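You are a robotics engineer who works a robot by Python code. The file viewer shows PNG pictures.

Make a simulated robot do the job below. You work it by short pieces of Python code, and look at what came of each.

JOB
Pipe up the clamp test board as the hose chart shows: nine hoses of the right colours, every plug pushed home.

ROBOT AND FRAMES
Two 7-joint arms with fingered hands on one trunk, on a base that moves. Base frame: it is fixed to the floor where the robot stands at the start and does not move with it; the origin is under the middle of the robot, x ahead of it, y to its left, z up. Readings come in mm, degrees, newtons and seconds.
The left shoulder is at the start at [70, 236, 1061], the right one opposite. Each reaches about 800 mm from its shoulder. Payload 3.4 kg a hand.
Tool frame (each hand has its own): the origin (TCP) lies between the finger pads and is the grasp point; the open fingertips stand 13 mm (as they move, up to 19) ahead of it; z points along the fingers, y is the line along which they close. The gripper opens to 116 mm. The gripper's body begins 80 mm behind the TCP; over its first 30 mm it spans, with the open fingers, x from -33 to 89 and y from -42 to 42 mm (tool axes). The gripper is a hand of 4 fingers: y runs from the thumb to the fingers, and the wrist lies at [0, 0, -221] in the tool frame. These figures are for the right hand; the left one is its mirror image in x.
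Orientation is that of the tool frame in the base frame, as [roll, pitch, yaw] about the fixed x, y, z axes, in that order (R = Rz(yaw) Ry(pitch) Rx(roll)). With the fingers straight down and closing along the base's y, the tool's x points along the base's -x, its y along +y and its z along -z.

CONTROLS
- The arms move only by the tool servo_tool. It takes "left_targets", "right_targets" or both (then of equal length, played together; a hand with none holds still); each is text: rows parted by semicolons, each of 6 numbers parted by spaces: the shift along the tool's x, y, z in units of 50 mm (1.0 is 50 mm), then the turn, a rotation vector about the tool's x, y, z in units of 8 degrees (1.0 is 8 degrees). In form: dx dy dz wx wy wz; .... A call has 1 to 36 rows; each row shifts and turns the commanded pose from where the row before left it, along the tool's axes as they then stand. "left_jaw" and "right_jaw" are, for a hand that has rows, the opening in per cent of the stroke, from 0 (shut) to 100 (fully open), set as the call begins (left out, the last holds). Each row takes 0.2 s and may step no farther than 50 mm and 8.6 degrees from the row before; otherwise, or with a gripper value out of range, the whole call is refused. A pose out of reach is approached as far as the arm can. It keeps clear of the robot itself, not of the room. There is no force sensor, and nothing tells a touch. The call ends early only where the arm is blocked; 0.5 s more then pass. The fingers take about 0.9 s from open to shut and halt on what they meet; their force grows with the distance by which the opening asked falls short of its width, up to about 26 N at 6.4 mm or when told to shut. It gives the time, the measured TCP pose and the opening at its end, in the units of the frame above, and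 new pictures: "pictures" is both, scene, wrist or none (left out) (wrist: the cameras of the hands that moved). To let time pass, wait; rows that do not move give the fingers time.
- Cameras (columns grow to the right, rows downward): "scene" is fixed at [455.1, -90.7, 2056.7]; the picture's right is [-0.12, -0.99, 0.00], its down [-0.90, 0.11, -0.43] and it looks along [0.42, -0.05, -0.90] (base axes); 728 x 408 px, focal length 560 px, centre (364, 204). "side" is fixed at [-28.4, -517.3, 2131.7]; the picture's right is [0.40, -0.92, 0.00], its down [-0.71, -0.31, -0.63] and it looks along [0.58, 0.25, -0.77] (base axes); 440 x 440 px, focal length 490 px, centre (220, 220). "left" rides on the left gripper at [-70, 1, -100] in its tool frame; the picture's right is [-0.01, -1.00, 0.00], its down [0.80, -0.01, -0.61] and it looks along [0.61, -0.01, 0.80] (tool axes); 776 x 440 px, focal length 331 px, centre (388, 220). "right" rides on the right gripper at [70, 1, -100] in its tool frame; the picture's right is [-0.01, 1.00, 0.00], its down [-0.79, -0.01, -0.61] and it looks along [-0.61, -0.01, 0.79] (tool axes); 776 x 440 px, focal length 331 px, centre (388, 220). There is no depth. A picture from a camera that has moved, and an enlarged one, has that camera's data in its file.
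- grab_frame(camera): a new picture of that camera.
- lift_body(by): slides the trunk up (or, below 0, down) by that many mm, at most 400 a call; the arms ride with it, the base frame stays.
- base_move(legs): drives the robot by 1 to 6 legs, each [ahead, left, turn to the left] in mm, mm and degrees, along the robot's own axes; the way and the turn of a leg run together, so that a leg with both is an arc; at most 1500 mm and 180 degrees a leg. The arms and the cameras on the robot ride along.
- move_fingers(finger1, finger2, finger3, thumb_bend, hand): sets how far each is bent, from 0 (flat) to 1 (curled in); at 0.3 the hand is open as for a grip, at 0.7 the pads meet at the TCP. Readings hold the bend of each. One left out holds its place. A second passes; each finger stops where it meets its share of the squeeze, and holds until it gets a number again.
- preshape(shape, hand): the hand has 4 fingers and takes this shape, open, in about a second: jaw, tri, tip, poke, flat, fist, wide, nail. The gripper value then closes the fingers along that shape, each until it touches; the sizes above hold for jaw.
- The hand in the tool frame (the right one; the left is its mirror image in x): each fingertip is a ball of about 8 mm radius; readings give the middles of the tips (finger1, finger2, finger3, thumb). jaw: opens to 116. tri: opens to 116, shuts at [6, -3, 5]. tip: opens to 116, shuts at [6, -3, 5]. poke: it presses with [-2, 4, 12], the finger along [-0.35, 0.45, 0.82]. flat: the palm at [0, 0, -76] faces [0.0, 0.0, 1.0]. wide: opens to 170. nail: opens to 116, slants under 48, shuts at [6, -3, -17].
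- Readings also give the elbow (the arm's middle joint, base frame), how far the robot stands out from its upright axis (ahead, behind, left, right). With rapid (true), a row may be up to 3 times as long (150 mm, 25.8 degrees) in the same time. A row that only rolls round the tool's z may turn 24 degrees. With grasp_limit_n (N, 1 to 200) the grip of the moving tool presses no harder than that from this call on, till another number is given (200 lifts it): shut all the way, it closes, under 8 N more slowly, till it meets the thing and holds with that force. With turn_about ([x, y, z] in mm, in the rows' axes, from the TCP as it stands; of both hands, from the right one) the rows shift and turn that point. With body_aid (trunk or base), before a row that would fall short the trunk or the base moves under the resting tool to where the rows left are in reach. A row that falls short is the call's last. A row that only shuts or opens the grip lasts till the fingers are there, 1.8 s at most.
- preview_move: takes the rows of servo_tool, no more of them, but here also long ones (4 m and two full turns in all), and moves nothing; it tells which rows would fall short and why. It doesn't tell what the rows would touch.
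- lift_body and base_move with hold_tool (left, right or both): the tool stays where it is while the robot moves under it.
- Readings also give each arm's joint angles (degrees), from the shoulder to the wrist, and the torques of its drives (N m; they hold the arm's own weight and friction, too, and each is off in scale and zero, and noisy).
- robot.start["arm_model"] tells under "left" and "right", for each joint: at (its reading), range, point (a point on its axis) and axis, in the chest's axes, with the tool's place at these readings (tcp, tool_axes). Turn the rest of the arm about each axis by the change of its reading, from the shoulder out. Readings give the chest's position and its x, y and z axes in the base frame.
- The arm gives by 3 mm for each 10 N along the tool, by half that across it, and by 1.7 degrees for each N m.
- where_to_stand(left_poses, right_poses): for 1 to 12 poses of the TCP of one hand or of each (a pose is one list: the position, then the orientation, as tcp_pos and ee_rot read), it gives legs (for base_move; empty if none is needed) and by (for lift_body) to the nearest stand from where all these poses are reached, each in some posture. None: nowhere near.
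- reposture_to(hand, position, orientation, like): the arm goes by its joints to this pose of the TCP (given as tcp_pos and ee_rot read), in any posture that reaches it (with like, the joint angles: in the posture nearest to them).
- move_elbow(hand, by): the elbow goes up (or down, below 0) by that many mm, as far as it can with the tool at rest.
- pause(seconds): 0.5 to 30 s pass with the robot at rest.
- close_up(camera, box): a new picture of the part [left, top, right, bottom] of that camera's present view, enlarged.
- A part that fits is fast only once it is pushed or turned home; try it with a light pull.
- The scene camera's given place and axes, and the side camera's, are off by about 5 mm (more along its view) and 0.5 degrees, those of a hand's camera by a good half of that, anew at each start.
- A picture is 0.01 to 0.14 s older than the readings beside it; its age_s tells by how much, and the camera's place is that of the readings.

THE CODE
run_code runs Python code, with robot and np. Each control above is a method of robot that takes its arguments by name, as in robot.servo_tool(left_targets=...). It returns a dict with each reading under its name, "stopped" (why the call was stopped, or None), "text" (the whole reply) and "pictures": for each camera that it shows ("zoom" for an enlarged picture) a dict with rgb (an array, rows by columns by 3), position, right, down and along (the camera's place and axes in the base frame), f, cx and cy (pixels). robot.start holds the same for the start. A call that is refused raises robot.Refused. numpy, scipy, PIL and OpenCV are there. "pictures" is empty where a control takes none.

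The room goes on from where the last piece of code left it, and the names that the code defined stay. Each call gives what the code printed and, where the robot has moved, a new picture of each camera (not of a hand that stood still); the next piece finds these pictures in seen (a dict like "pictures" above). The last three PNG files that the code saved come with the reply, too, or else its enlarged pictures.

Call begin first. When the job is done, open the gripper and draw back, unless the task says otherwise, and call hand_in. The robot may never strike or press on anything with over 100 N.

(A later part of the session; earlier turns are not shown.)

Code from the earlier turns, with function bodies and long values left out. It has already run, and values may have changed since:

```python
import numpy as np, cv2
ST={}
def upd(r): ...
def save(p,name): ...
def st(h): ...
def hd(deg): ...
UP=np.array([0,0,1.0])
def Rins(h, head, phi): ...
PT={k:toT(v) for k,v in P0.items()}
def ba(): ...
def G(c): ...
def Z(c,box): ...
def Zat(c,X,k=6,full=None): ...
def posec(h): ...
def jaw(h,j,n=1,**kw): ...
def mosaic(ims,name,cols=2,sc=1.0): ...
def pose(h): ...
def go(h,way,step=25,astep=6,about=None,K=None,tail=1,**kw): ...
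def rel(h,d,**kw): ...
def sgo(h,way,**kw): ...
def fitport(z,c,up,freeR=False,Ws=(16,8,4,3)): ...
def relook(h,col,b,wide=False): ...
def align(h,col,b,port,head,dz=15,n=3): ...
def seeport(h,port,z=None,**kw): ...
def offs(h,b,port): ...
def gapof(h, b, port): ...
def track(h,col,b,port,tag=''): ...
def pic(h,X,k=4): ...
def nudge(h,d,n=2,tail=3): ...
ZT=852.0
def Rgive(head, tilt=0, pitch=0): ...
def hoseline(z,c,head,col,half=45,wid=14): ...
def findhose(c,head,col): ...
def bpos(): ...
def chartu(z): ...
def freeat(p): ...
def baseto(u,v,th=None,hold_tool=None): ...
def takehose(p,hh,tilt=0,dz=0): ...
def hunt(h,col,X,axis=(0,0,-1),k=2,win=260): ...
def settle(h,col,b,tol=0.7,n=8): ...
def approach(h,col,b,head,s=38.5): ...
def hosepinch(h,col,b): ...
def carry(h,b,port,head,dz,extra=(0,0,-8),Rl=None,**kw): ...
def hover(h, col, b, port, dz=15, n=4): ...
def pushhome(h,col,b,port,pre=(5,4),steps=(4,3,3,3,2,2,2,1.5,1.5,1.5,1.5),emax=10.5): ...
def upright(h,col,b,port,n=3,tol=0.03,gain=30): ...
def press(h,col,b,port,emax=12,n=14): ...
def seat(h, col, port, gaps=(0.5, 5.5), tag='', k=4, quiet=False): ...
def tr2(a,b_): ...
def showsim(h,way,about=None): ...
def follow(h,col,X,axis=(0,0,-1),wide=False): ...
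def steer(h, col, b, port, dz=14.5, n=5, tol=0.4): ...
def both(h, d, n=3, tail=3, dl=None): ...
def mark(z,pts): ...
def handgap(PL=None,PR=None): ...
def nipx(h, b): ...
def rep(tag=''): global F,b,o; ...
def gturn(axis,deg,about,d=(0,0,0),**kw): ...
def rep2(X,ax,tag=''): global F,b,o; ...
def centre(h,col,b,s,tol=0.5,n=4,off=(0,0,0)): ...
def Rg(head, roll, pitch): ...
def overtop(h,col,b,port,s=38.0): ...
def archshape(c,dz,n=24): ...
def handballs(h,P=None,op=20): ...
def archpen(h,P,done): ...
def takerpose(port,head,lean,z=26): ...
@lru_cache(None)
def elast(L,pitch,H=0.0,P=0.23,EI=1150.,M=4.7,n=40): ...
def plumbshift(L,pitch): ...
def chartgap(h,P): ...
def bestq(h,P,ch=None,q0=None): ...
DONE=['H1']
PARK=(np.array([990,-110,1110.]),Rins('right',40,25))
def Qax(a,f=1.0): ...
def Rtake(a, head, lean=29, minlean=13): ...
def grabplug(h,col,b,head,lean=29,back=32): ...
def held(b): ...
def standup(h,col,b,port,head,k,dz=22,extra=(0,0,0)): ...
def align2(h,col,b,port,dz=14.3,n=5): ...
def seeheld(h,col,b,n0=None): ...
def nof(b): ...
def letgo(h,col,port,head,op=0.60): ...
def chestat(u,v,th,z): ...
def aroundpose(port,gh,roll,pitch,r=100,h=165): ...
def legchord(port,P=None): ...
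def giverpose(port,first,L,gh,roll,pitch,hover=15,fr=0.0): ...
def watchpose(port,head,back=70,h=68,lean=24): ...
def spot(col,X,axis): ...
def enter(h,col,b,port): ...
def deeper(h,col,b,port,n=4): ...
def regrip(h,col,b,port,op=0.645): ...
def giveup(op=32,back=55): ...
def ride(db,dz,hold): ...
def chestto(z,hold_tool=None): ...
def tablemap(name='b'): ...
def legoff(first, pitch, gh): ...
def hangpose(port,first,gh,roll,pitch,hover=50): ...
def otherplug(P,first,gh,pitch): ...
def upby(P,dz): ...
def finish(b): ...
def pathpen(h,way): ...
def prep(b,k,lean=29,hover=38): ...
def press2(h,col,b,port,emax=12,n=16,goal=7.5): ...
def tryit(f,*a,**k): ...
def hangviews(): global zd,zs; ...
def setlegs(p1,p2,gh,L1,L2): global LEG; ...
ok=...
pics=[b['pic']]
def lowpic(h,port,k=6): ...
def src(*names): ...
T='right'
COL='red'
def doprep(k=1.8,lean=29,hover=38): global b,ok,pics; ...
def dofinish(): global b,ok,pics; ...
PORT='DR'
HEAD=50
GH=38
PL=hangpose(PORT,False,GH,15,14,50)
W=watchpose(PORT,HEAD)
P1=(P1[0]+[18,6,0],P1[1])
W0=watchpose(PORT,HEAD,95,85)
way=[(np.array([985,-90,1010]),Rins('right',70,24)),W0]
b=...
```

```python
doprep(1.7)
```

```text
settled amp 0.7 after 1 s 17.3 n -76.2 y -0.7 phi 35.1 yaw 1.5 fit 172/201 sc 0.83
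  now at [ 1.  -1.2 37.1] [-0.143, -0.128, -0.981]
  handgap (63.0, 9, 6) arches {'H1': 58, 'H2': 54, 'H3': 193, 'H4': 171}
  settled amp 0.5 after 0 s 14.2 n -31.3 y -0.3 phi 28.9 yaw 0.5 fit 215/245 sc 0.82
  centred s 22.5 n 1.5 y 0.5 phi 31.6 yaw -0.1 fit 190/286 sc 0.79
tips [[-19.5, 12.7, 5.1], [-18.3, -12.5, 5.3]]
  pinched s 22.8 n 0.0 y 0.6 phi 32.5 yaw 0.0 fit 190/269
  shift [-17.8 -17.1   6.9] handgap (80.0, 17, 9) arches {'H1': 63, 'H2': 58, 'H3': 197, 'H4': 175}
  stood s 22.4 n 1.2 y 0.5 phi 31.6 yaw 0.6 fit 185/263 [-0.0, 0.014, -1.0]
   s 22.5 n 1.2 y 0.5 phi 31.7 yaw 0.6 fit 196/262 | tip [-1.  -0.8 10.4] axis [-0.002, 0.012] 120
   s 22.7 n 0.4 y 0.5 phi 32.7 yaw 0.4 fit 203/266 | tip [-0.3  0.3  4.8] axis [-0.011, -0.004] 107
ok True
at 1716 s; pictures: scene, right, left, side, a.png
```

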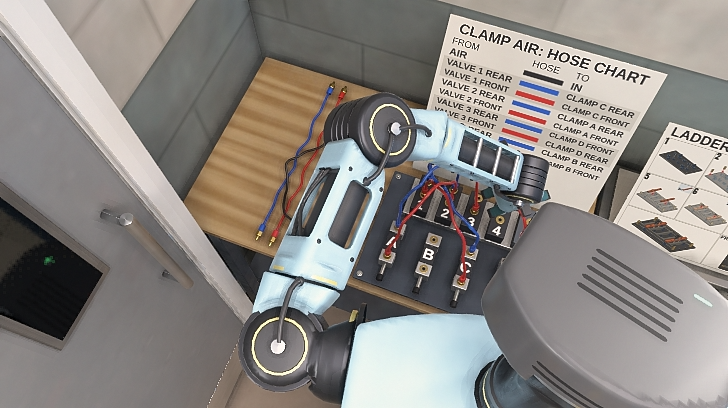

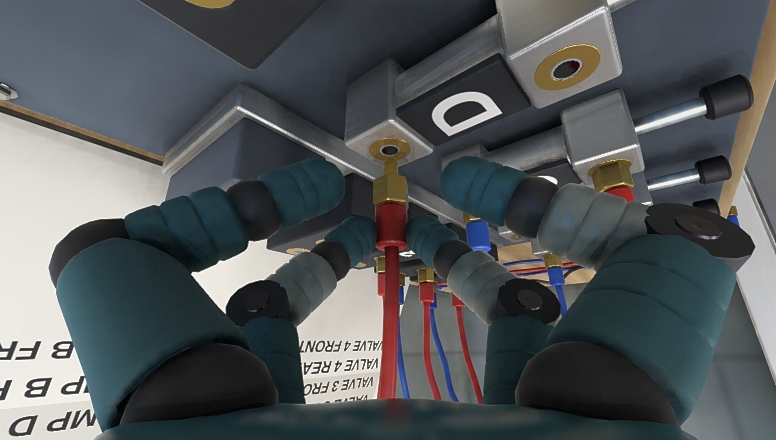

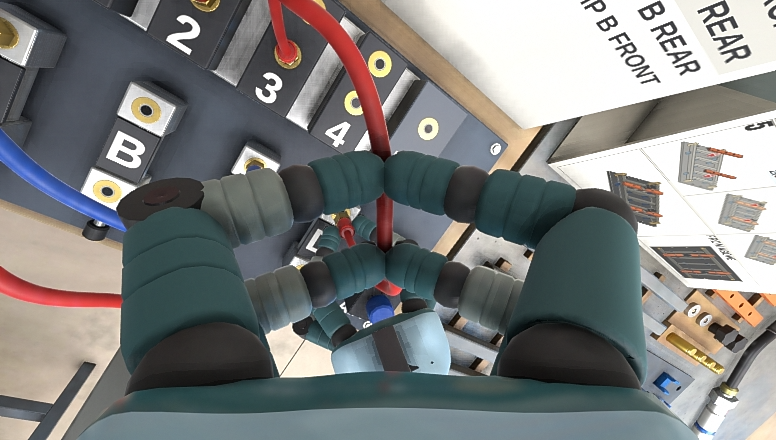

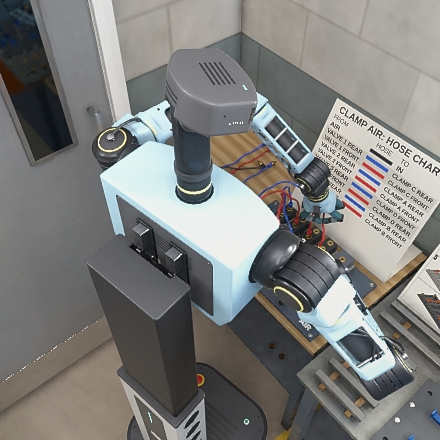

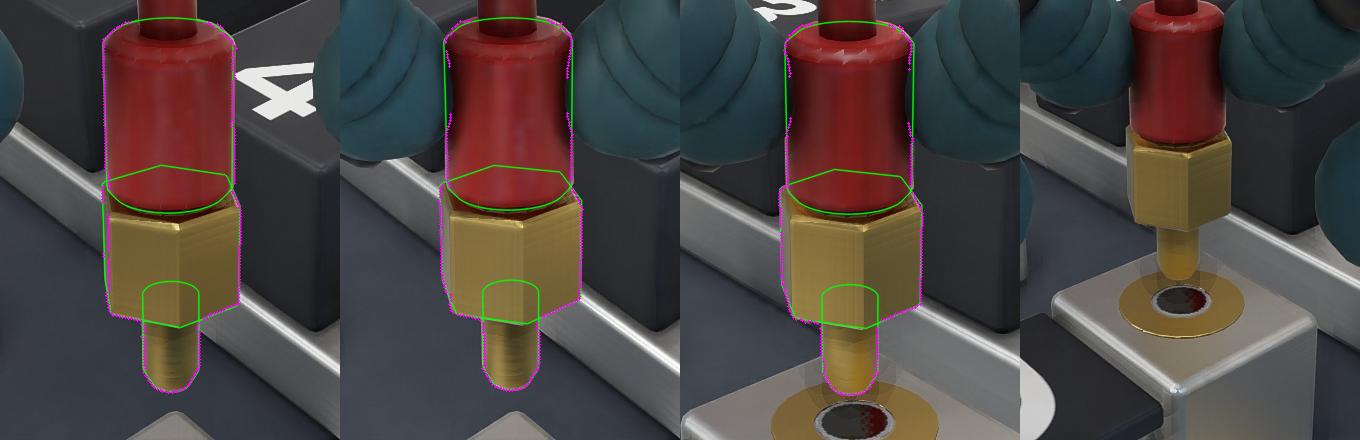

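```python
dofinish()
```

```text
in s 23.0 n -0.7 y 0.4 fit 209/262 gap 9.6 lat 0.0 [-0.026, -0.03] 86 e [-0.2  0.8  2. ] [[13.2, 3.6], [-11.7, 4.2]]
 in s 20.4 n 1.4 y 0.1 fit 222/302 gap 7.7 lat 0.5 [0.01, 0.018] 77 e [0.4 0.6 0.1] [[12.0, 4.4], [-12.4, 4.6]]
 in s 20.0 n 2.2 y 0.7 fit 183/288 gap 8.0 lat 0.4 [0.065, 0.057] 78 e [-0.3  0.2  1.8] [[13.0, 6.9], [-12.2, 6.6]]
 in s 19.7 n 1.4 y 0.8 fit 206/300 gap 6.2 lat 0.2 [-0.02, -0.029] 69 e [0.7 0.4 1.8] [[13.0, 6.9], [-12.2, 6.6]]
 in s 15.3 n 3.6 y -0.1 fit 236/315 gap 5.2 lat 0.6 [0.024, 0.055] 62 e [ 0.8  0.8 -1.1] [[11.6, 4.3], [-13.7, 4.5]]
 over s 34.2 n 6.0 y 1.2 fit 211/291 gap 6.4 lat 0.6 [0.118, 0.067] 58 e [-0.1  0.2  0.5] [[10.4, 5.0], [-8.1, 3.7]]
-3.0 s 35.5 n 2.5 y -0.4 fit 265/300 gap 4.9 lat 0.3 [0.025, 0.035] 61 e [-0.6 -0.2  1.7] [[7.8, 4.7], [-8.5, 5.5]]
-3.0 s 33.5 n 6.2 y 1.6 fit 200/263 gap 5.5 lat 1.1 [0.099, 0.055] 58 e [-0.5  0.3  5.1] [[10.0, 6.1], [-7.4, 6.0]]
 0.0 s 33.8 n 6.3 y 1.1 fit 216/265 gap 5.7 lat 0.6 [0.067, 0.064] 56 e [-0.4 -0.1  4.6] [[10.3, 7.1], [-8.8, 6.3]]
-2.0 s 33.9 n 6.2 y 1.1 fit 217/269 gap 3.1 lat 0.4 [0.05, 0.032] 52 e [0.6 0.2 4.1] [[10.3, 7.1], [-8.8, 6.3]]
-3.0 s 33.5 n 6.7 y 1.0 fit 219/261 gap 1.4 lat 0.2 [0.048, 0.013] 50 e [0.3 1.4 3.9] [[10.3, 7.1], [-8.8, 6.3]]
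-3.0 s 28.5 n 6.1 y -0.5 fit 234/292 gap 0.1 lat 0.7 [-0.003, 0.025] 49 e [-0.9  0.9  1.2] [[10.4, 5.4], [-11.3, 7.2]]
ok False
at 1738 s; pictures: scene, right, left, side, a.png
```

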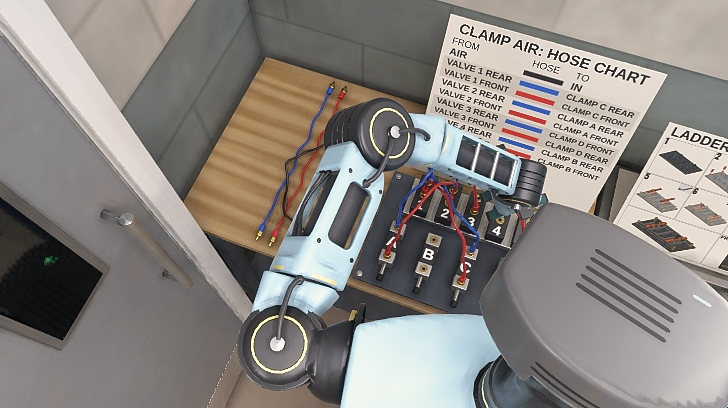

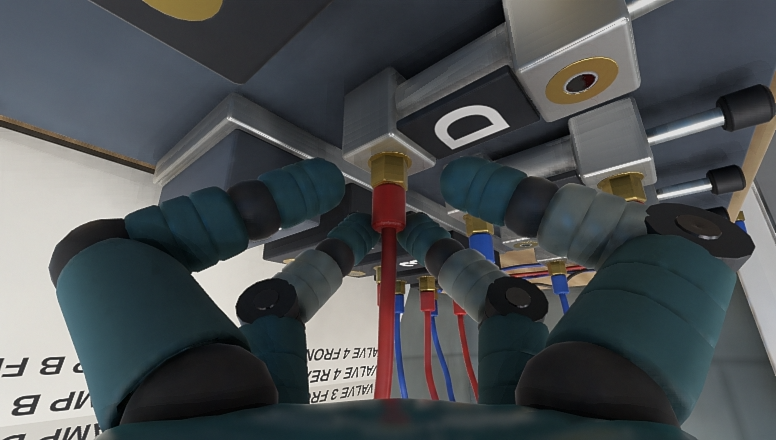

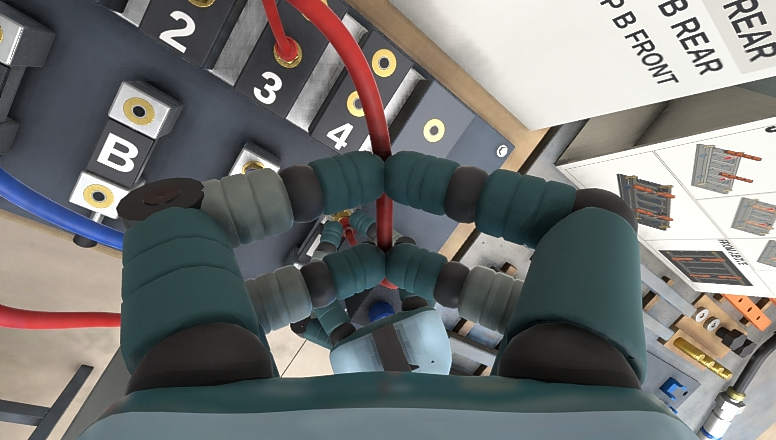

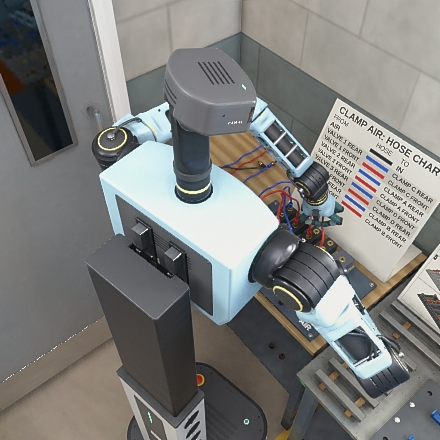

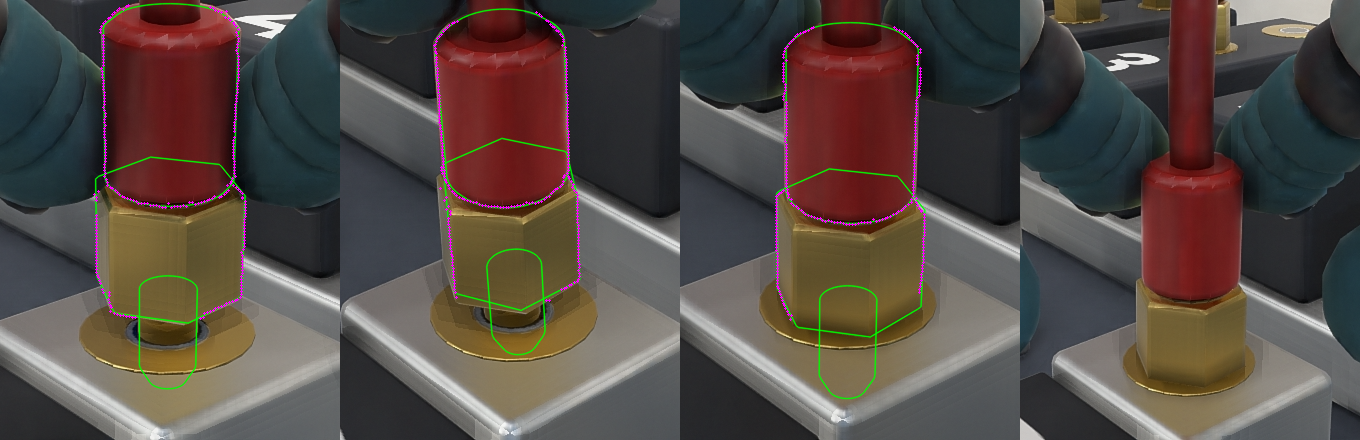

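```python
def repress():
    global b,ok,pics
    ST['e']=np.zeros(3); b=regrip(T,COL,b,PORT,0.63); b,ok,pics=press2(T,COL,b,PORT); print('ok',ok); mosaic(pics[-3:],'a',4)
repress()
```

```text
over s 35.9 n 0.4 y 0.6 fit 230/269 gap -0.0 lat 0.1 [-0.023, 0.008] 52 e [ 0.4 -0.5  0.5] [[9.7, 5.2], [-9.7, 5.7]]
-3.0 s 34.7 n 0.7 y -0.1 fit 236/257 gap -0.1 lat 0.2 [-0.028, -0.001] 49 e [-0.5  0.7  1.8] [[9.3, 5.3], [-9.8, 4.3]]
-3.0 s 34.8 n 0.4 y 1.1 fit 237/255 gap 0.0 lat 0.4 [-0.011, -0.008] 50 e [-0.9 -1.   4.7] [[10.2, 6.6], [-8.1, 5.0]]
-2.0 s 34.8 n 0.5 y 1.1 fit 232/251 gap -0.0 lat 0.2 [-0.013, -0.012] 52 e [-0.  -0.3  7.1] [[10.2, 6.6], [-8.3, 6.0]]
-1.5 s 34.3 n 0.8 y 0.2 fit 240/256 gap -0.1 lat 0.1 [-0.014, -0.008] 49 e [-1.8  1.6  8.1] [[10.5, 5.1], [-9.2, 4.3]]
ok True
at 1748 s; pictures: scene, right, side, a.png
```

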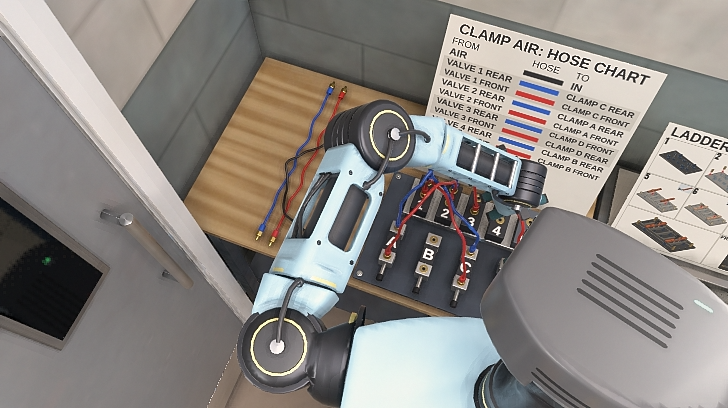

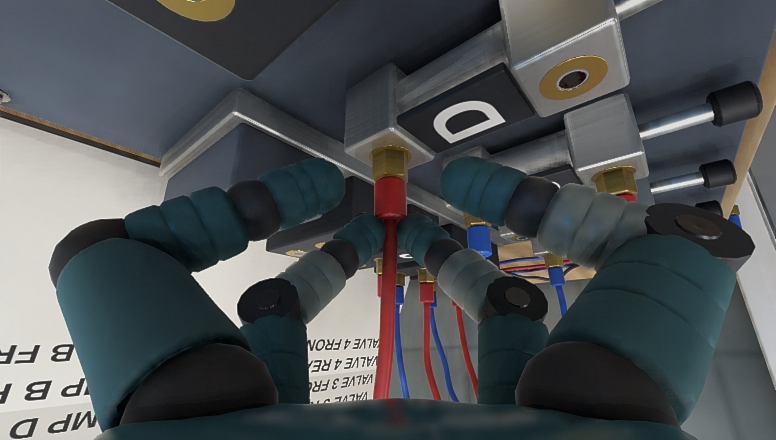

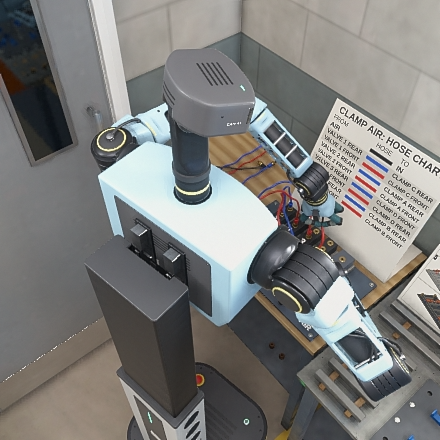

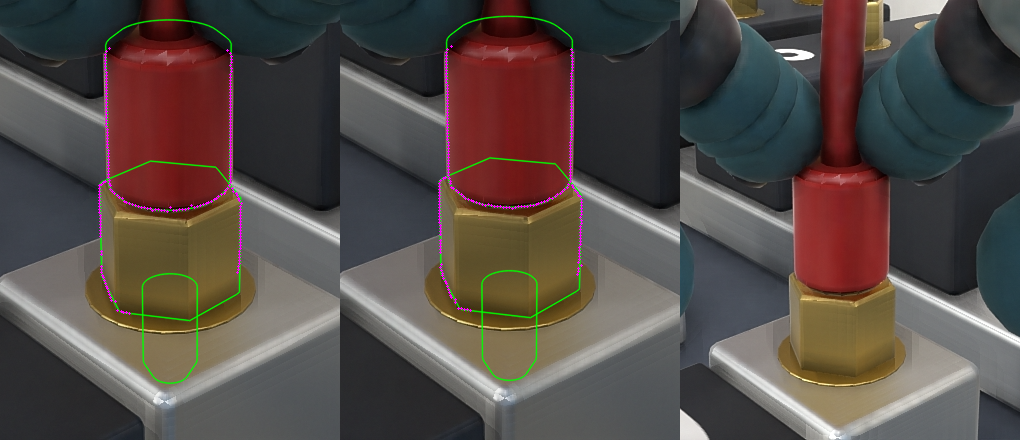

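```python
b=letgo(T,COL,PORT,HEAD); p0=b['pic']
sgo('right',[watchpose(PORT,HEAD,85,90)],step=12)
rel('left',[0,0,22],step=8); print(legchord('3F'))
ims=giveup(30,75); DONE.append('H6'); mosaic([p0]+ims,'a',3); st('left')
```

```text
free s 33.8 n 5.7 y 1.0 fit 219/267 gap 2.0 lat 0.4 [0.081, 0.104] 48 e [-0.4  0.   1.6] [[22.1, 4.1], [-22.9, 5.1]]
168.6826437510033
left p [ 971.4   26.1 1156.3] z [0.34, -0.06, -0.94] x [-0.76, -0.6, -0.24] q [112, 2, -122, 97, -92, 52, 33] elb [ 787.1  284.  1510.6] w 34.2
at 1761 s; pictures: scene, right, left, side, a.png
```

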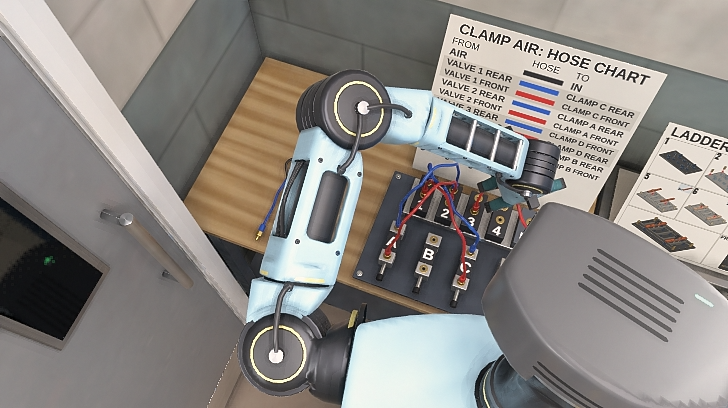

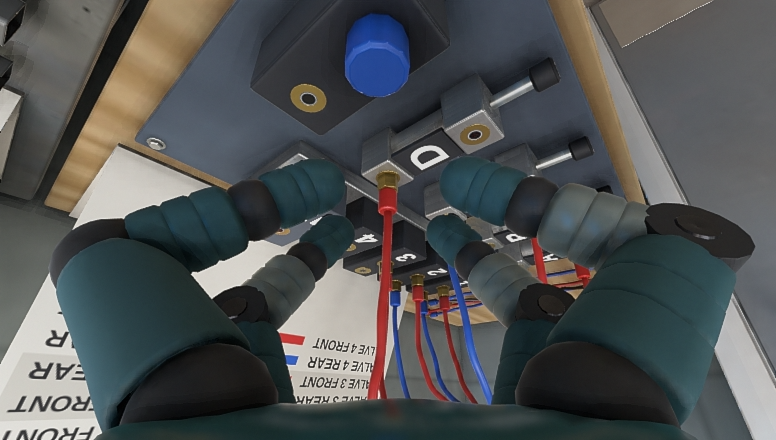

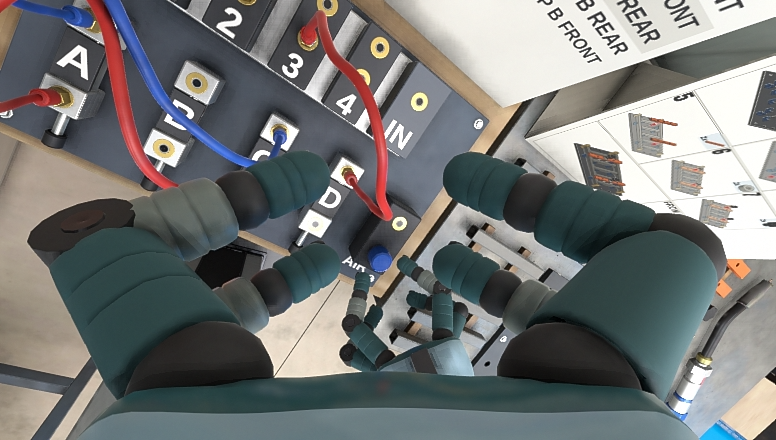

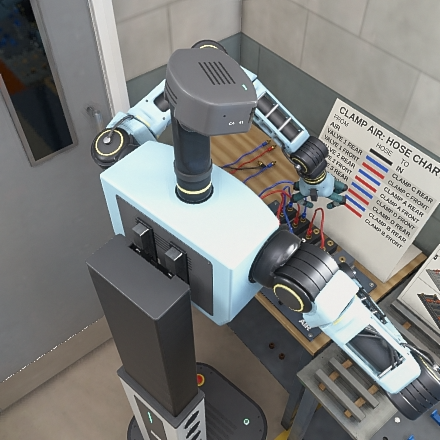

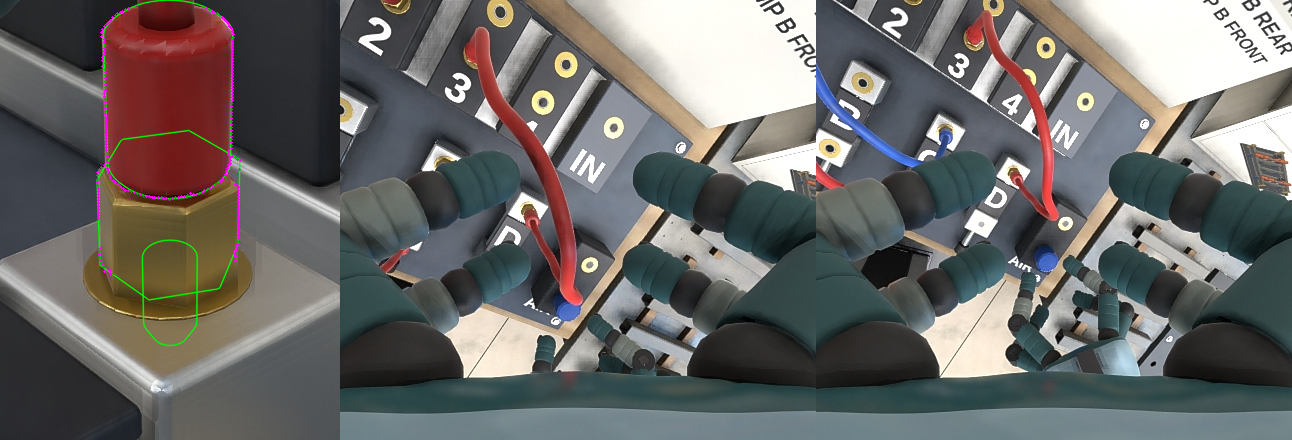

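```python
sgo('right',[watchpose(PORT,68,62,56,29)],step=12)
b=seat(T,COL,PORT,(0.3,2.0)); l=lowpic('right',PORT); mosaic([b['pic'],l],'a')
```

```text
s 62.0 n -52.6 y -1.0 fit 164/202 gap 2.5 lat 0.3 [0.061, 0.159] 74 e [-1.  -0.6 -0.6] [[22.1, 4.1], [-22.9, 5.1]]
DR elev 28.9 px/mm 9.1
at 1763 s; pictures: scene, right, side, a.png
```

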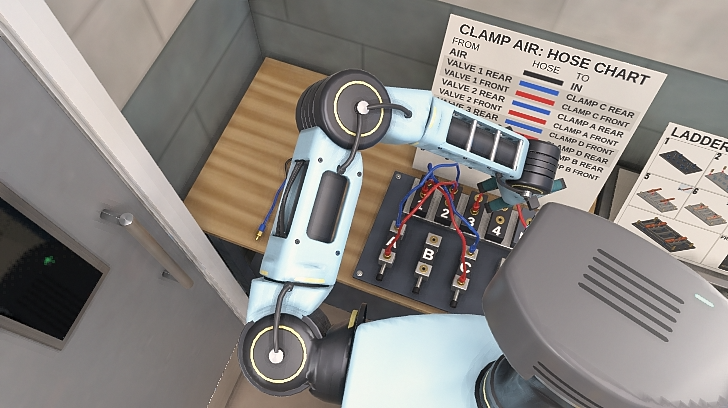

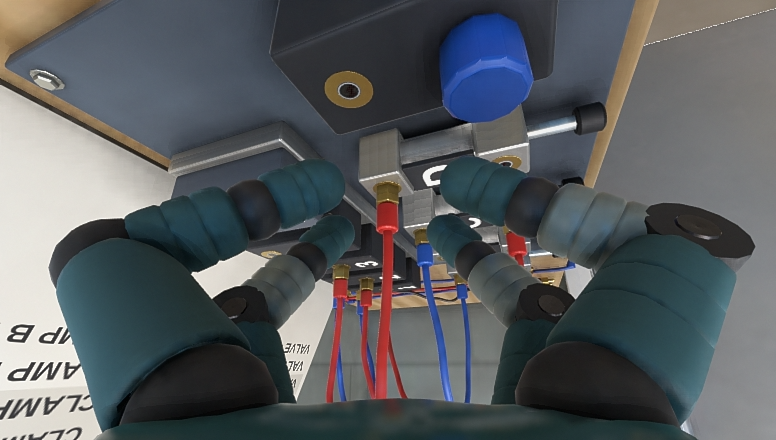

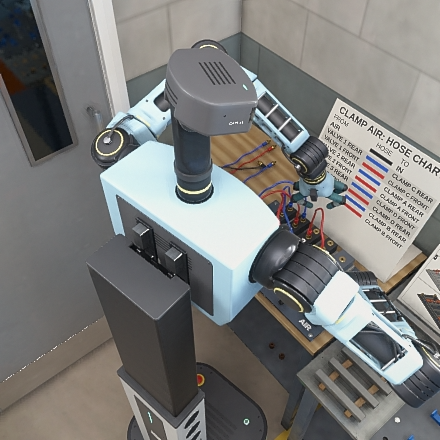

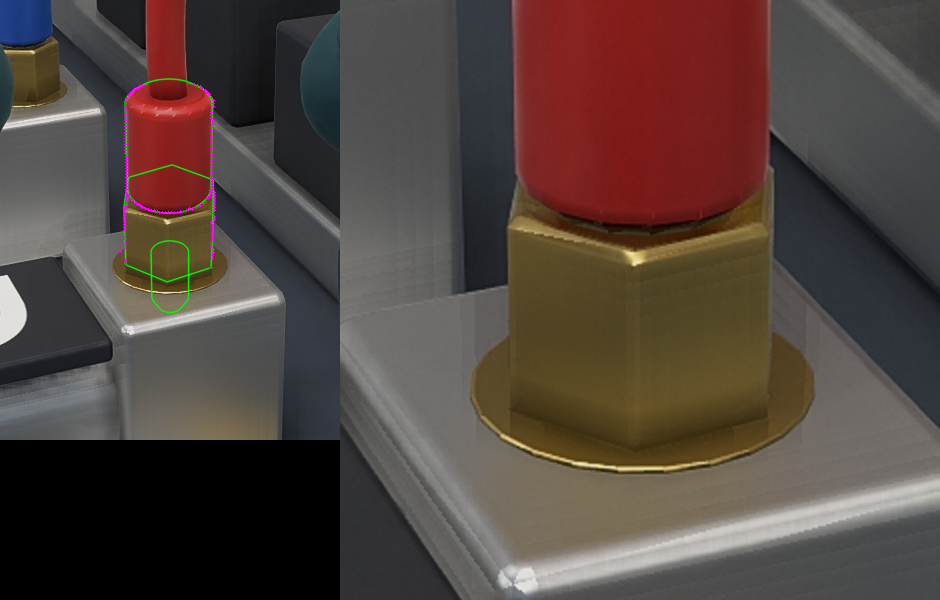

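```python
print(PARK)
PK=(np.array([990,-110,1240.]),Rins('right',40,25))
p,R=pose('right');way=[(p+[5,-25,70],R),(np.array([960,-125,1120.]),Rins('right',50,25)),PK]
showsim('right',way);print(pathpen('right',way),handgap(PR=PK))
wl=[([975,120,1190],Rg(15,12,6)),([1030,400,1170],Rg(0,5,4))]
showsim('left',wl);print(pathpen('left',[(np.array(a,float),b_) for a,b_ in wl]))
sgo('left',wl,step=25,astep=5); sgo('right',way,step=22,astep=5); jaw('left',12); st('left'); st('right')
for bs in ((503,62,-10),(505,75,-12),(505,85,-15)):
  for z in (1220,1260):
    ch=chestat(*bs,z);print(bs,z,[bestq('left',P,ch) for P in ((np.array([1135,462,843.5]),Rg(-27,0,0)),(np.array([1170,350,850.]),Rg(0,0,0)))])
```

```text
(array([ 990., -110., 1110.]), array([[-0.7, -0.6,  0.3],
       [-0.6,  0.8,  0.3],
       [-0.4,  0. , -0.9]]))
right q [47, 62, -39, 128, 71, -88, -66] margin 14 err 0 elb [ 775. -419. 1339.] wr [ 918. -170. 1441.] | every row is in reach
[54, 65, 93] (45.0, 14, 23)
left q [103, 41, -119, 68, -68, 70, -80] margin 26 err 0 elb [ 719.  451. 1459.] wr [1015.  419. 1390.] | every row is in reach
[65, 94]
left p [1029.2  400.  1169.7] z [0.07, -0.09, -0.99] x [-1.0, -0.01, -0.07] q [102, 43, -116, 69, -71, 71, -78] elb [ 715.8  456.7 1455.8] w 14.7
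right p [ 988.9 -108.4 1239.1] z [0.33, 0.27, -0.91] x [-0.69, -0.59, -0.42] q [46, 63, -39, 129, 71, -87, -66] elb [ 771.8 -421.6 1344.8] w 28.1
(503, 62, -10) 1220 [(28, [73, 44, -93, 30, -84, 72, -121], [848.0, 412.0, 1155.0]), (17, [75, 27, -93, 19, -85, 74, -88], [876.0, 333.0, 1152.0])]
(503, 62, -10) 1260 [(-2, [69, 33, -103, 12, -69, 68, -131], [860.0, 367.0, 1168.0]), (-7, [73, 22, -110, 11, -67, 68, -92], [873.0, 313.0, 1171.0])]
(505, 75, -12) 1220 [(39, [73, 51, -93, 41, -85, 71, -115], [846.0, 442.0, 1161.0]), (32, [76, 36, -94, 34, -86, 73, -79], [879.0, 375.0, 1158.0])]
(505, 75, -12) 1260 [(27, [68, 44, -92, 29, -83, 68, -121], [855.0, 414.0, 1177.0]), (11, [70, 24, -92, 13, -84, 70, -90], [883.0, 323.0, 1171.0])]
(505, 85, -15) 1220 [(45, [72, 58, -93, 49, -85, 70, -112], [848.0, 461.0, 1167.0]), (41, [75, 43, -95, 43, -87, 72, -75], [883.0, 399.0, 1163.0])]
(505, 85, -15) 1260 [(38, [67, 52, -92, 40, -83, 66, -116], [855.0, 441.0, 1185.0]), (31, [70, 37, -93, 33, -86, 69, -79], [886.0, 374.0, 1180.0])]
at 1773 s; pictures: scene, right, left, side
```

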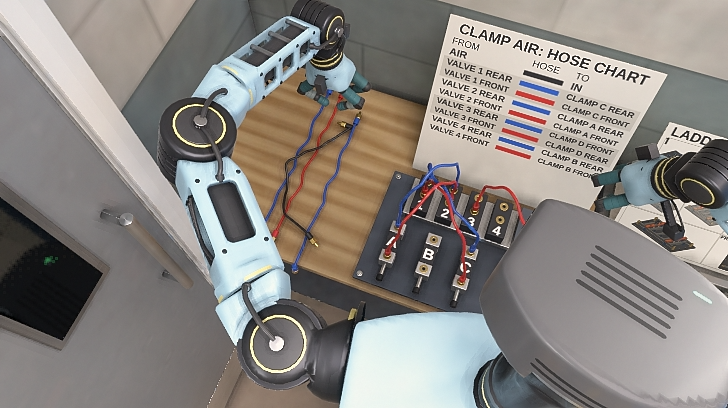

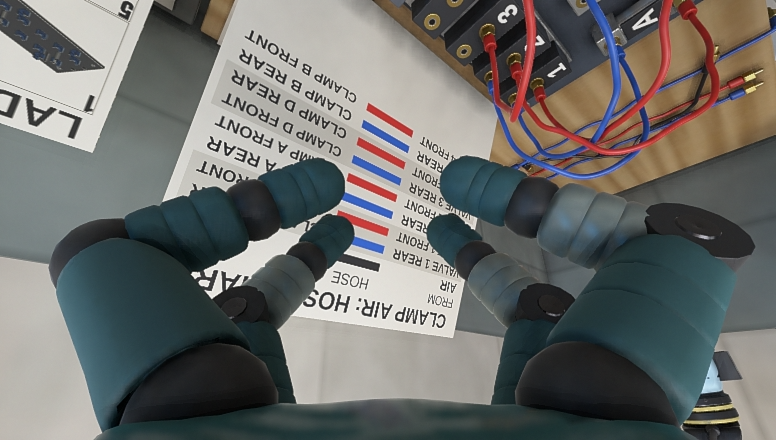

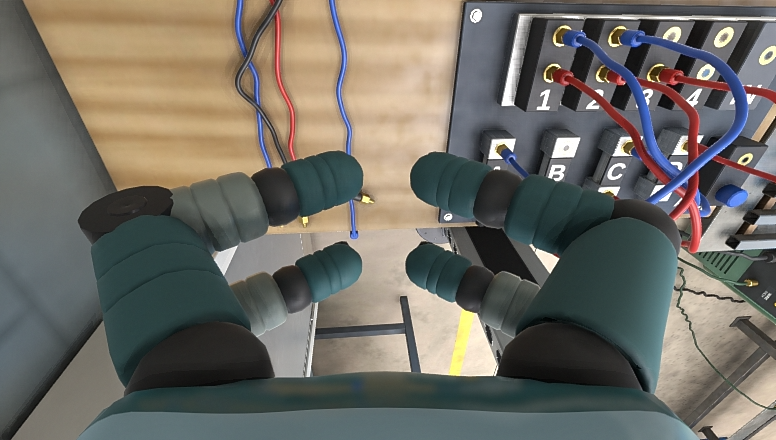

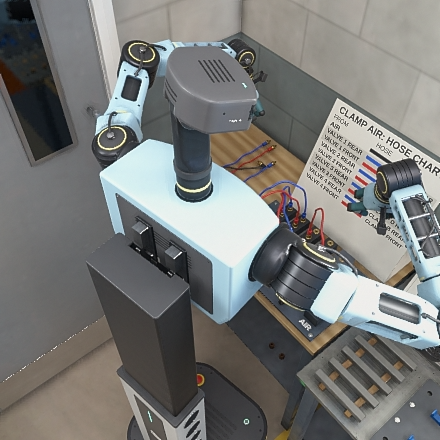

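```python
sgo('left',[([1060,420,1130],Rg(-10,3,4))])
baseto(503,10,-15,hold_tool='both'); st('left')
sgo('left',[([1115,450,1095],Rg(-27,0,4))]); st('left')
baseto(505,80,None,hold_tool='both'); st('left'); st('right')
chestto(1255,hold_tool='right'); st('left')
sgo('left',[([1130,462,925],Rg(-27,0,4))])
p,hh,n,im=findhose([1130,464],-29,'black'); print(p,hh,n); save(im,'a'); tablemap('b')
```

```text
base [504.4   7.8] -15.0 chest z 1425.4
left p [1060.8  420.8 1128.8] z [0.06, -0.06, -1.0] x [-0.98, 0.18, -0.07] q [104, 86, -118, 84, -84, 72, -89] elb [ 751.   470.3 1423.6] w 13.0
left p [1114.4  449.1 1096.1] z [0.06, -0.03, -1.0] x [-0.89, 0.45, -0.07] q [94, 70, -119, 59, -73, 65, -117] elb [ 811.1  432.4 1421.5] w 13.0
base [504.3  79.7] -15.3 chest z 1425.3
left p [1113.8  448.2 1096.7] z [0.06, -0.03, -1.0] x [-0.89, 0.45, -0.07] q [96, 70, -119, 72, -79, 65, -102] elb [ 813.   499.6 1426.2] w 13.0
right p [ 989.6 -108.1 1238.7] z [0.33, 0.27, -0.91] x [-0.69, -0.58, -0.42] q [61, 32, -52, 104, 67, -90, -87] elb [ 693.1 -344.  1320. ] w 28.1
left p [1114.3  447.5  925.6] z [0.06, -0.03, -1.0] x [-0.89, 0.45, -0.07] q [94, 70, -117, 71, -80, 65, -102] elb [ 811.2  498.  1252.9] w 13.0
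[1128.6  461.5  855. ] -33.2777350341885 17
at 1787 s; pictures: scene, left, side, a.png, b.png
```

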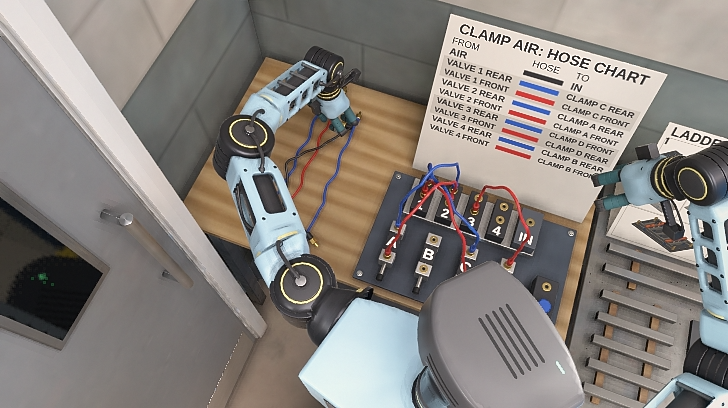

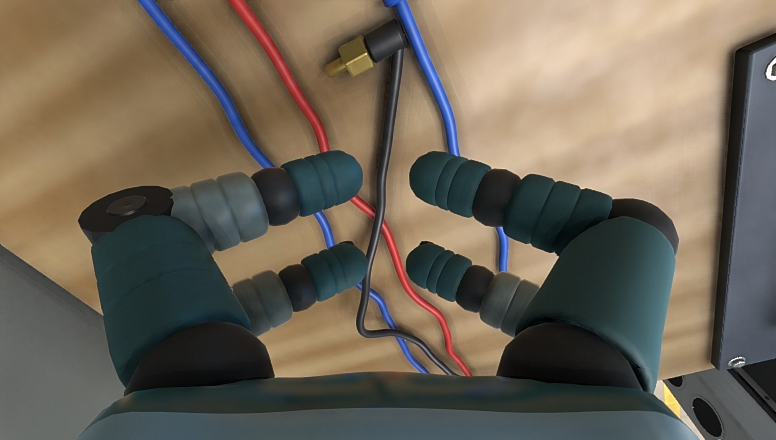

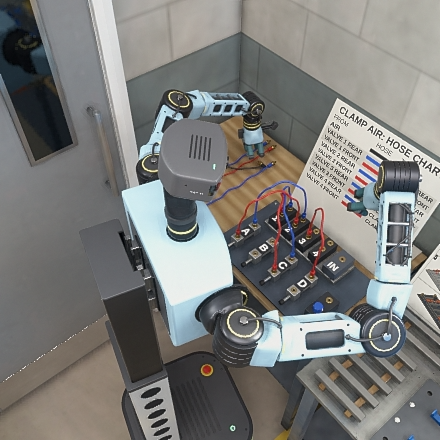

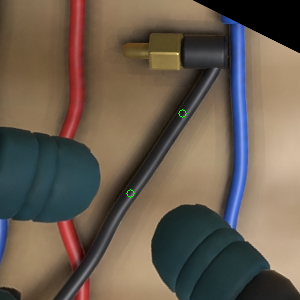

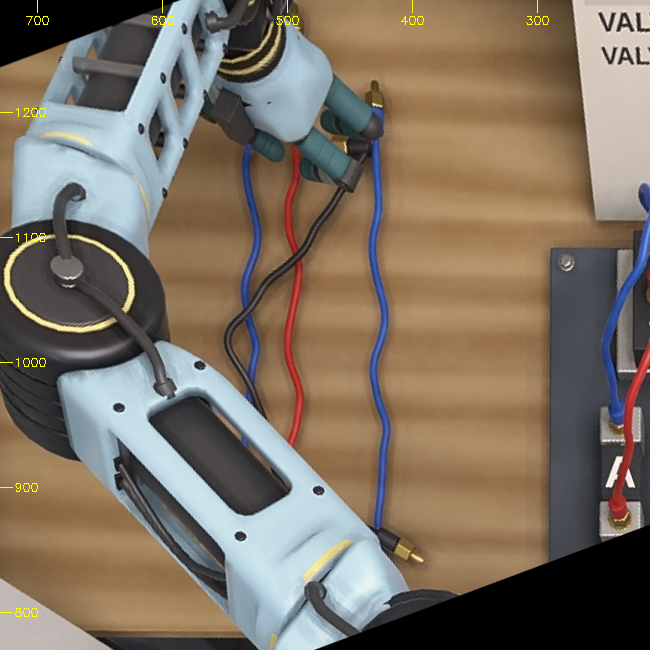

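```python
n_=np.cross(UP,hd(-33));res=[]
for s in (-25,25):
    sgo('left',[(np.array([1122,467,925.])+n_*s,Rg(-33,0,4))]);z=G('left');cam=z['position']
    z=Zat('left',np.array([1127,462.5,ZT+3]),1.6,z);pts,im=hoseline(z,[1127,462.5],-33,'black');res.append((cam,pts,im));print(cam,len(pts),pts[:,0].min(),pts[:,0].max())
for s in (-19,-10,0,10,19):
    l=[np.interp(s,r[1][:,0],r[1][:,1]) for r in res];c=[(r[0]-[1127,462.5,855])@n_ for r in res];H=res[0][0][2]-855
    f=(l[0]-l[1])/((l[0]-l[1])+(c[1]-c[0]));print(s,np.round(l,2),'height %.1f'%(f*H),'lat %.1f'%(l[0]+(c[0]-l[0])*f))
mosaic([r[2] for r in res],'a')
```

```text
[1160.7  412.  1034.1] 16 -12.0 33.0
[1186.8  456.1 1033.3] 16 -15.0 30.0
-19 [-0.1  0.4] height -1.9 lat 0.1
-10 [-0.2  0.2] height -1.3 lat -0.0
0 [-0.6 -0.2] height -1.2 lat -0.4
10 [-0.3 -0.3] height -0.2 lat -0.3
19 [-0.4 -0.6] height 0.6 lat -0.5
at 1790 s; pictures: scene, left, side, a.png
```

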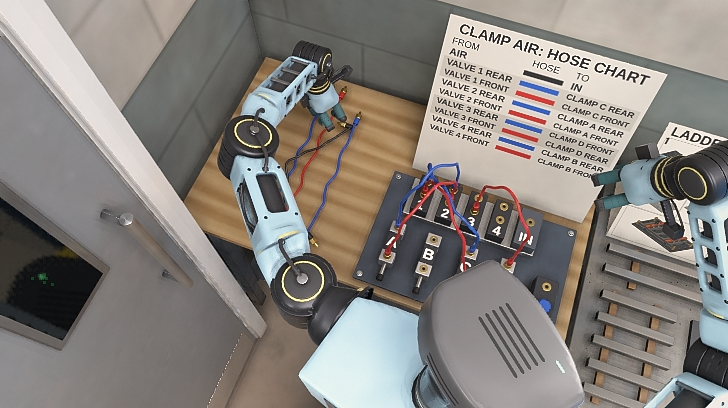

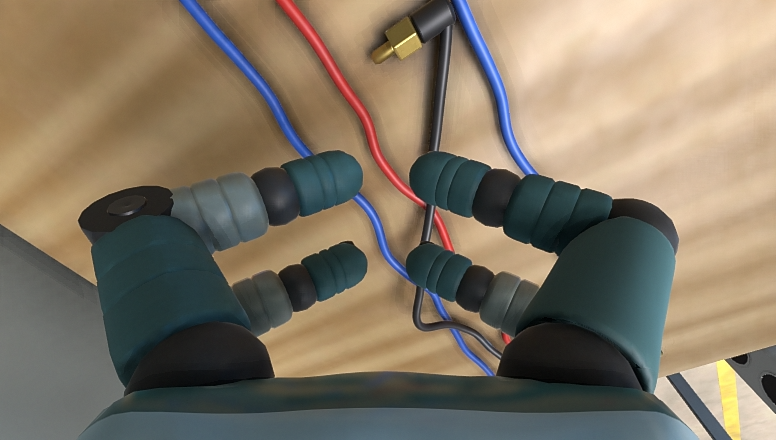

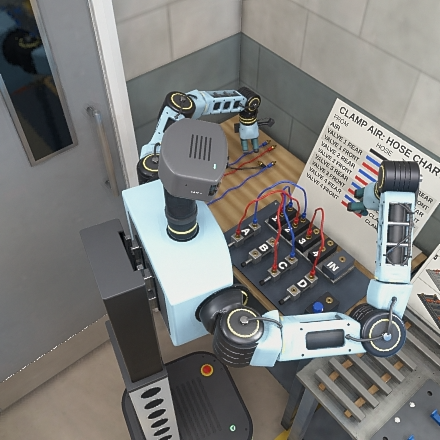

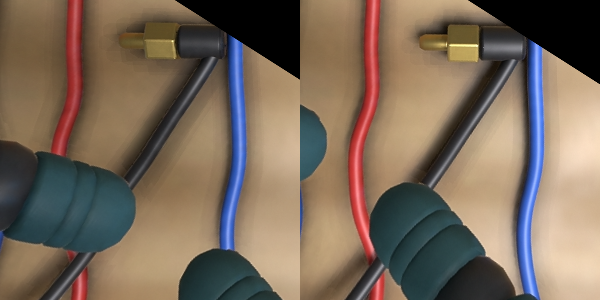

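```python
p=np.array([1126.8,462.2,855]);hh=-33.5
sgo('left',[([1127,462,915],Rg(hh,0,2))])
ims=takehose(p,hh,0,0); mosaic(ims,'a'); st('left')
```

```text
down e [-1.  -0.8  0.2]
[[-19.4, 9.7, -16.1], [18.8, 7.5, -15.7], [19.4, -8.6, -16.1], [-18.7, -7.8, -16.1]]
[[-19.4, 9.7, -16.1], [18.9, 7.2, -17.0], [19.4, -8.6, -16.1], [-18.7, -7.8, -16.1]]
left p [1127.6  462.6  875.2] z [-0.01, 0.0, -1.0] x [-0.83, 0.55, 0.01] q [83, 58, -116, 52, -72, 64, -118] elb [ 851.2  456.3 1227.8] w 0.0
at 1796 s; pictures: scene, left, side, a.png
```

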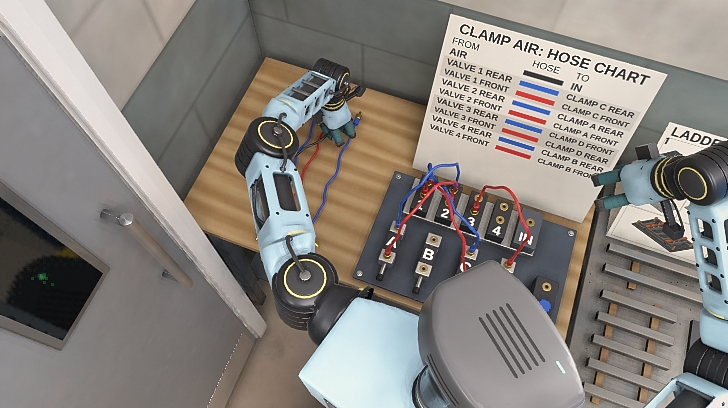

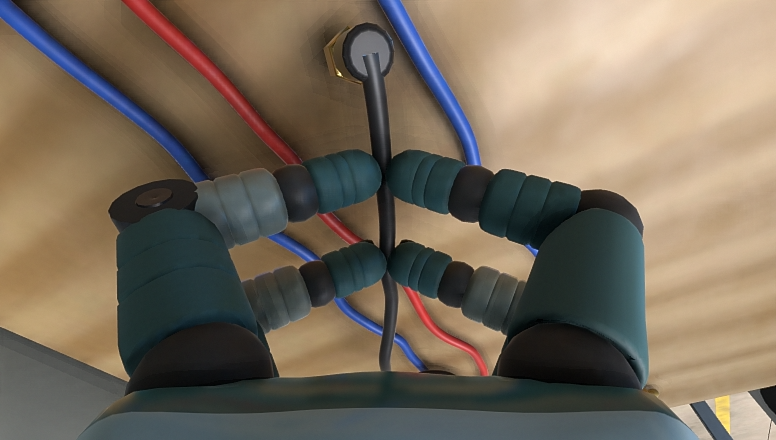

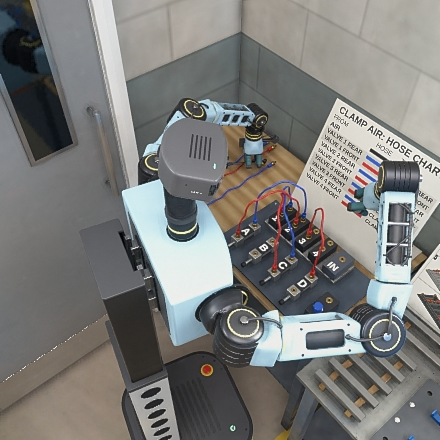

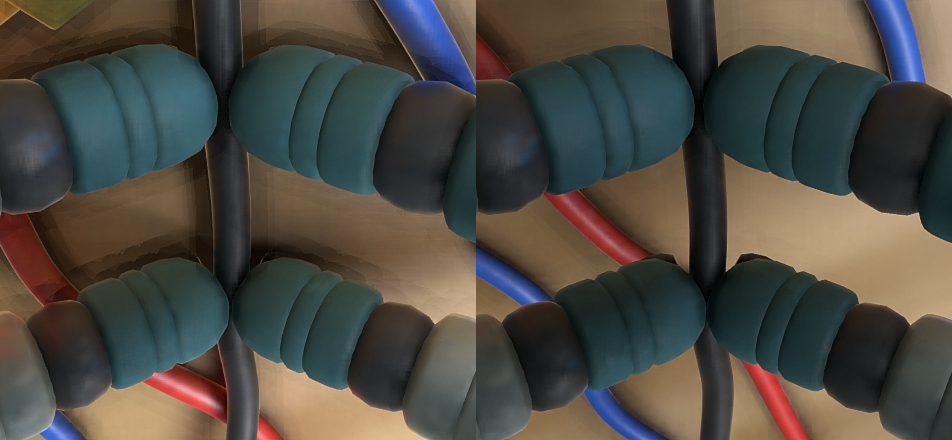

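```python
R=Rgive(hh,0);t=np.array([1127.2,462.6,ZT-8.5])
go('left',[(t+[0,0,8],R)],step=8);go('left',[(t,R)],step=4,K=0,tail=2);jaw('left',8,3);print(ST['left_fingertips'])
nudge('left',[0,0,-1.5],1);print(ST['e'],posec('left')[0]);i0=Z('left',[290,130,490,320])
jaw('left',0,grasp_limit_n=8);print(ST['left_fingertips']);i1=Z('left',[290,130,490,320])
rel('left',[0,0,20],step=8,K=1);print(ST['left_fingertips']);i2=Z('left',[290,130,490,320]);mosaic([i['rgb'][:,150:626] for i in (i0,i1,i2)],'a',3)
```

```text
[[-19.0, 12.5, -16.7], [19.8, 12.7, -17.5], [18.6, -12.8, -18.1], [-19.0, -13.1, -17.2]]
[-0.5 -0.2  0.8] [1126.7  462.3  842.8]
[[-19.0, 10.0, -16.4], [19.1, 9.0, -15.8], [18.9, -8.7, -15.7], [-19.1, -9.2, -16.2]]
[[-19.0, 10.0, -16.4], [19.1, 9.0, -15.8], [18.9, -8.7, -15.7], [-19.1, -9.2, -16.2]]
at 1803 s; pictures: scene, left, side, a.png
```

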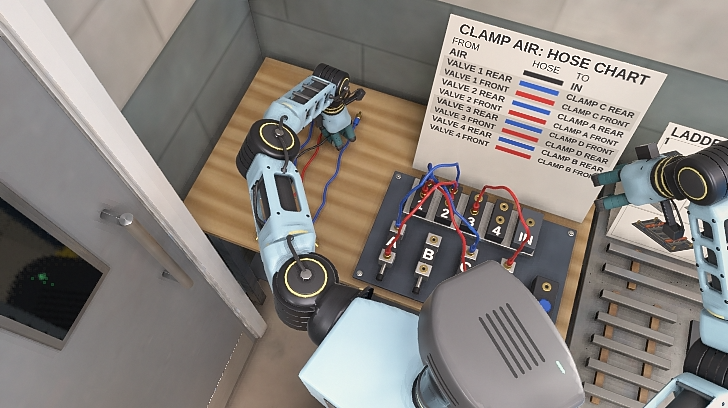

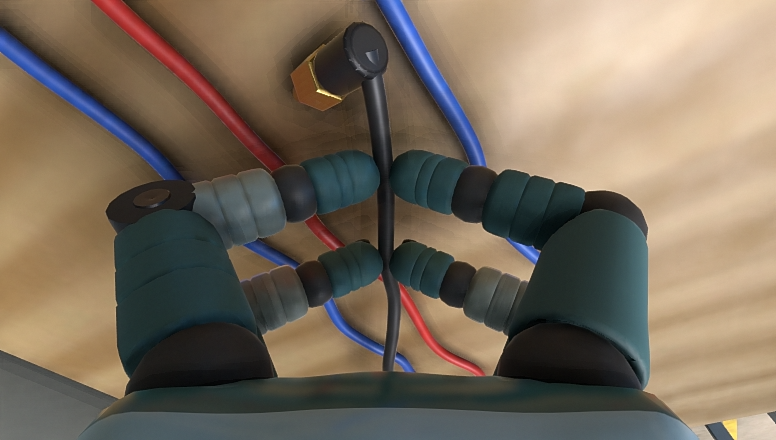

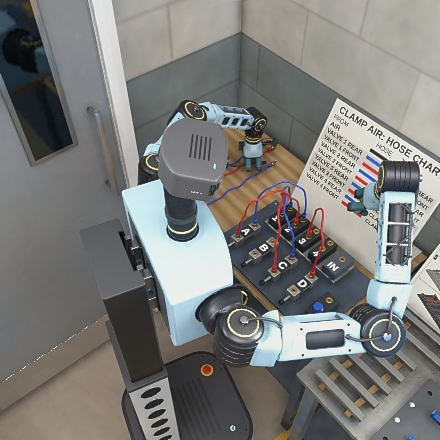

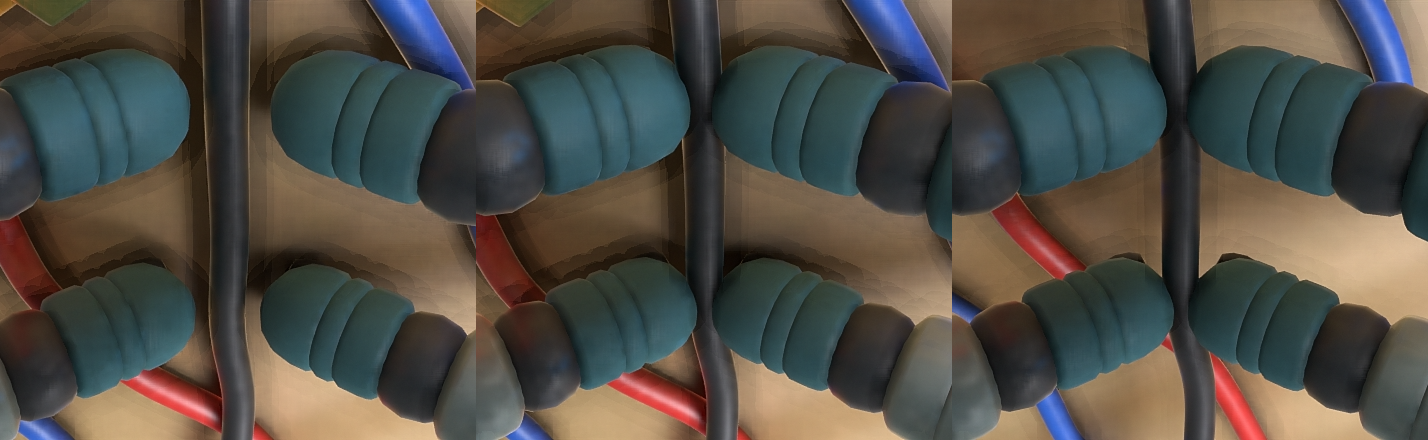

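```python
way=[([1130,460,960],Rg(-25,0,10)),([1140,440,1060],Rg(-8,0,20))]
showsim('left',way+[([1170,352,1070],Rg(0,0,20))])
sgo('left',way,step=12,astep=3); i1=G('left'); print(ST['left_fingertips'])
sgo('left',[([1170,352,1070],Rg(0,0,20))],step=10,astep=3); print(ST['left_fingertips']); tablemap('b'); st('left'); save(i1,'a')
```

```text
left q [107, 66, -109, 85, -94, 71, -55] margin 32 err 0 elb [ 823.  490. 1289.] wr [1094.  352. 1278.] | every row is in reach
[[-19.0, 10.0, -16.4], [19.1, 9.0, -15.8], [18.9, -8.7, -15.7], [-19.1, -9.2, -16.2]]
[[-19.0, 10.0, -16.4], [19.1, 9.0, -15.8], [18.9, -8.7, -15.7], [-19.1, -9.2, -16.2]]
left p [1169.9  351.3 1069.6] z [0.34, -0.0, -0.94] x [-0.94, 0.0, -0.34] q [102, 68, -103, 86, -97, 72, -55] elb [ 819.4  488.4 1279.5] w 0.0
at 1812 s; pictures: scene, left, side, b.png, a.png
```

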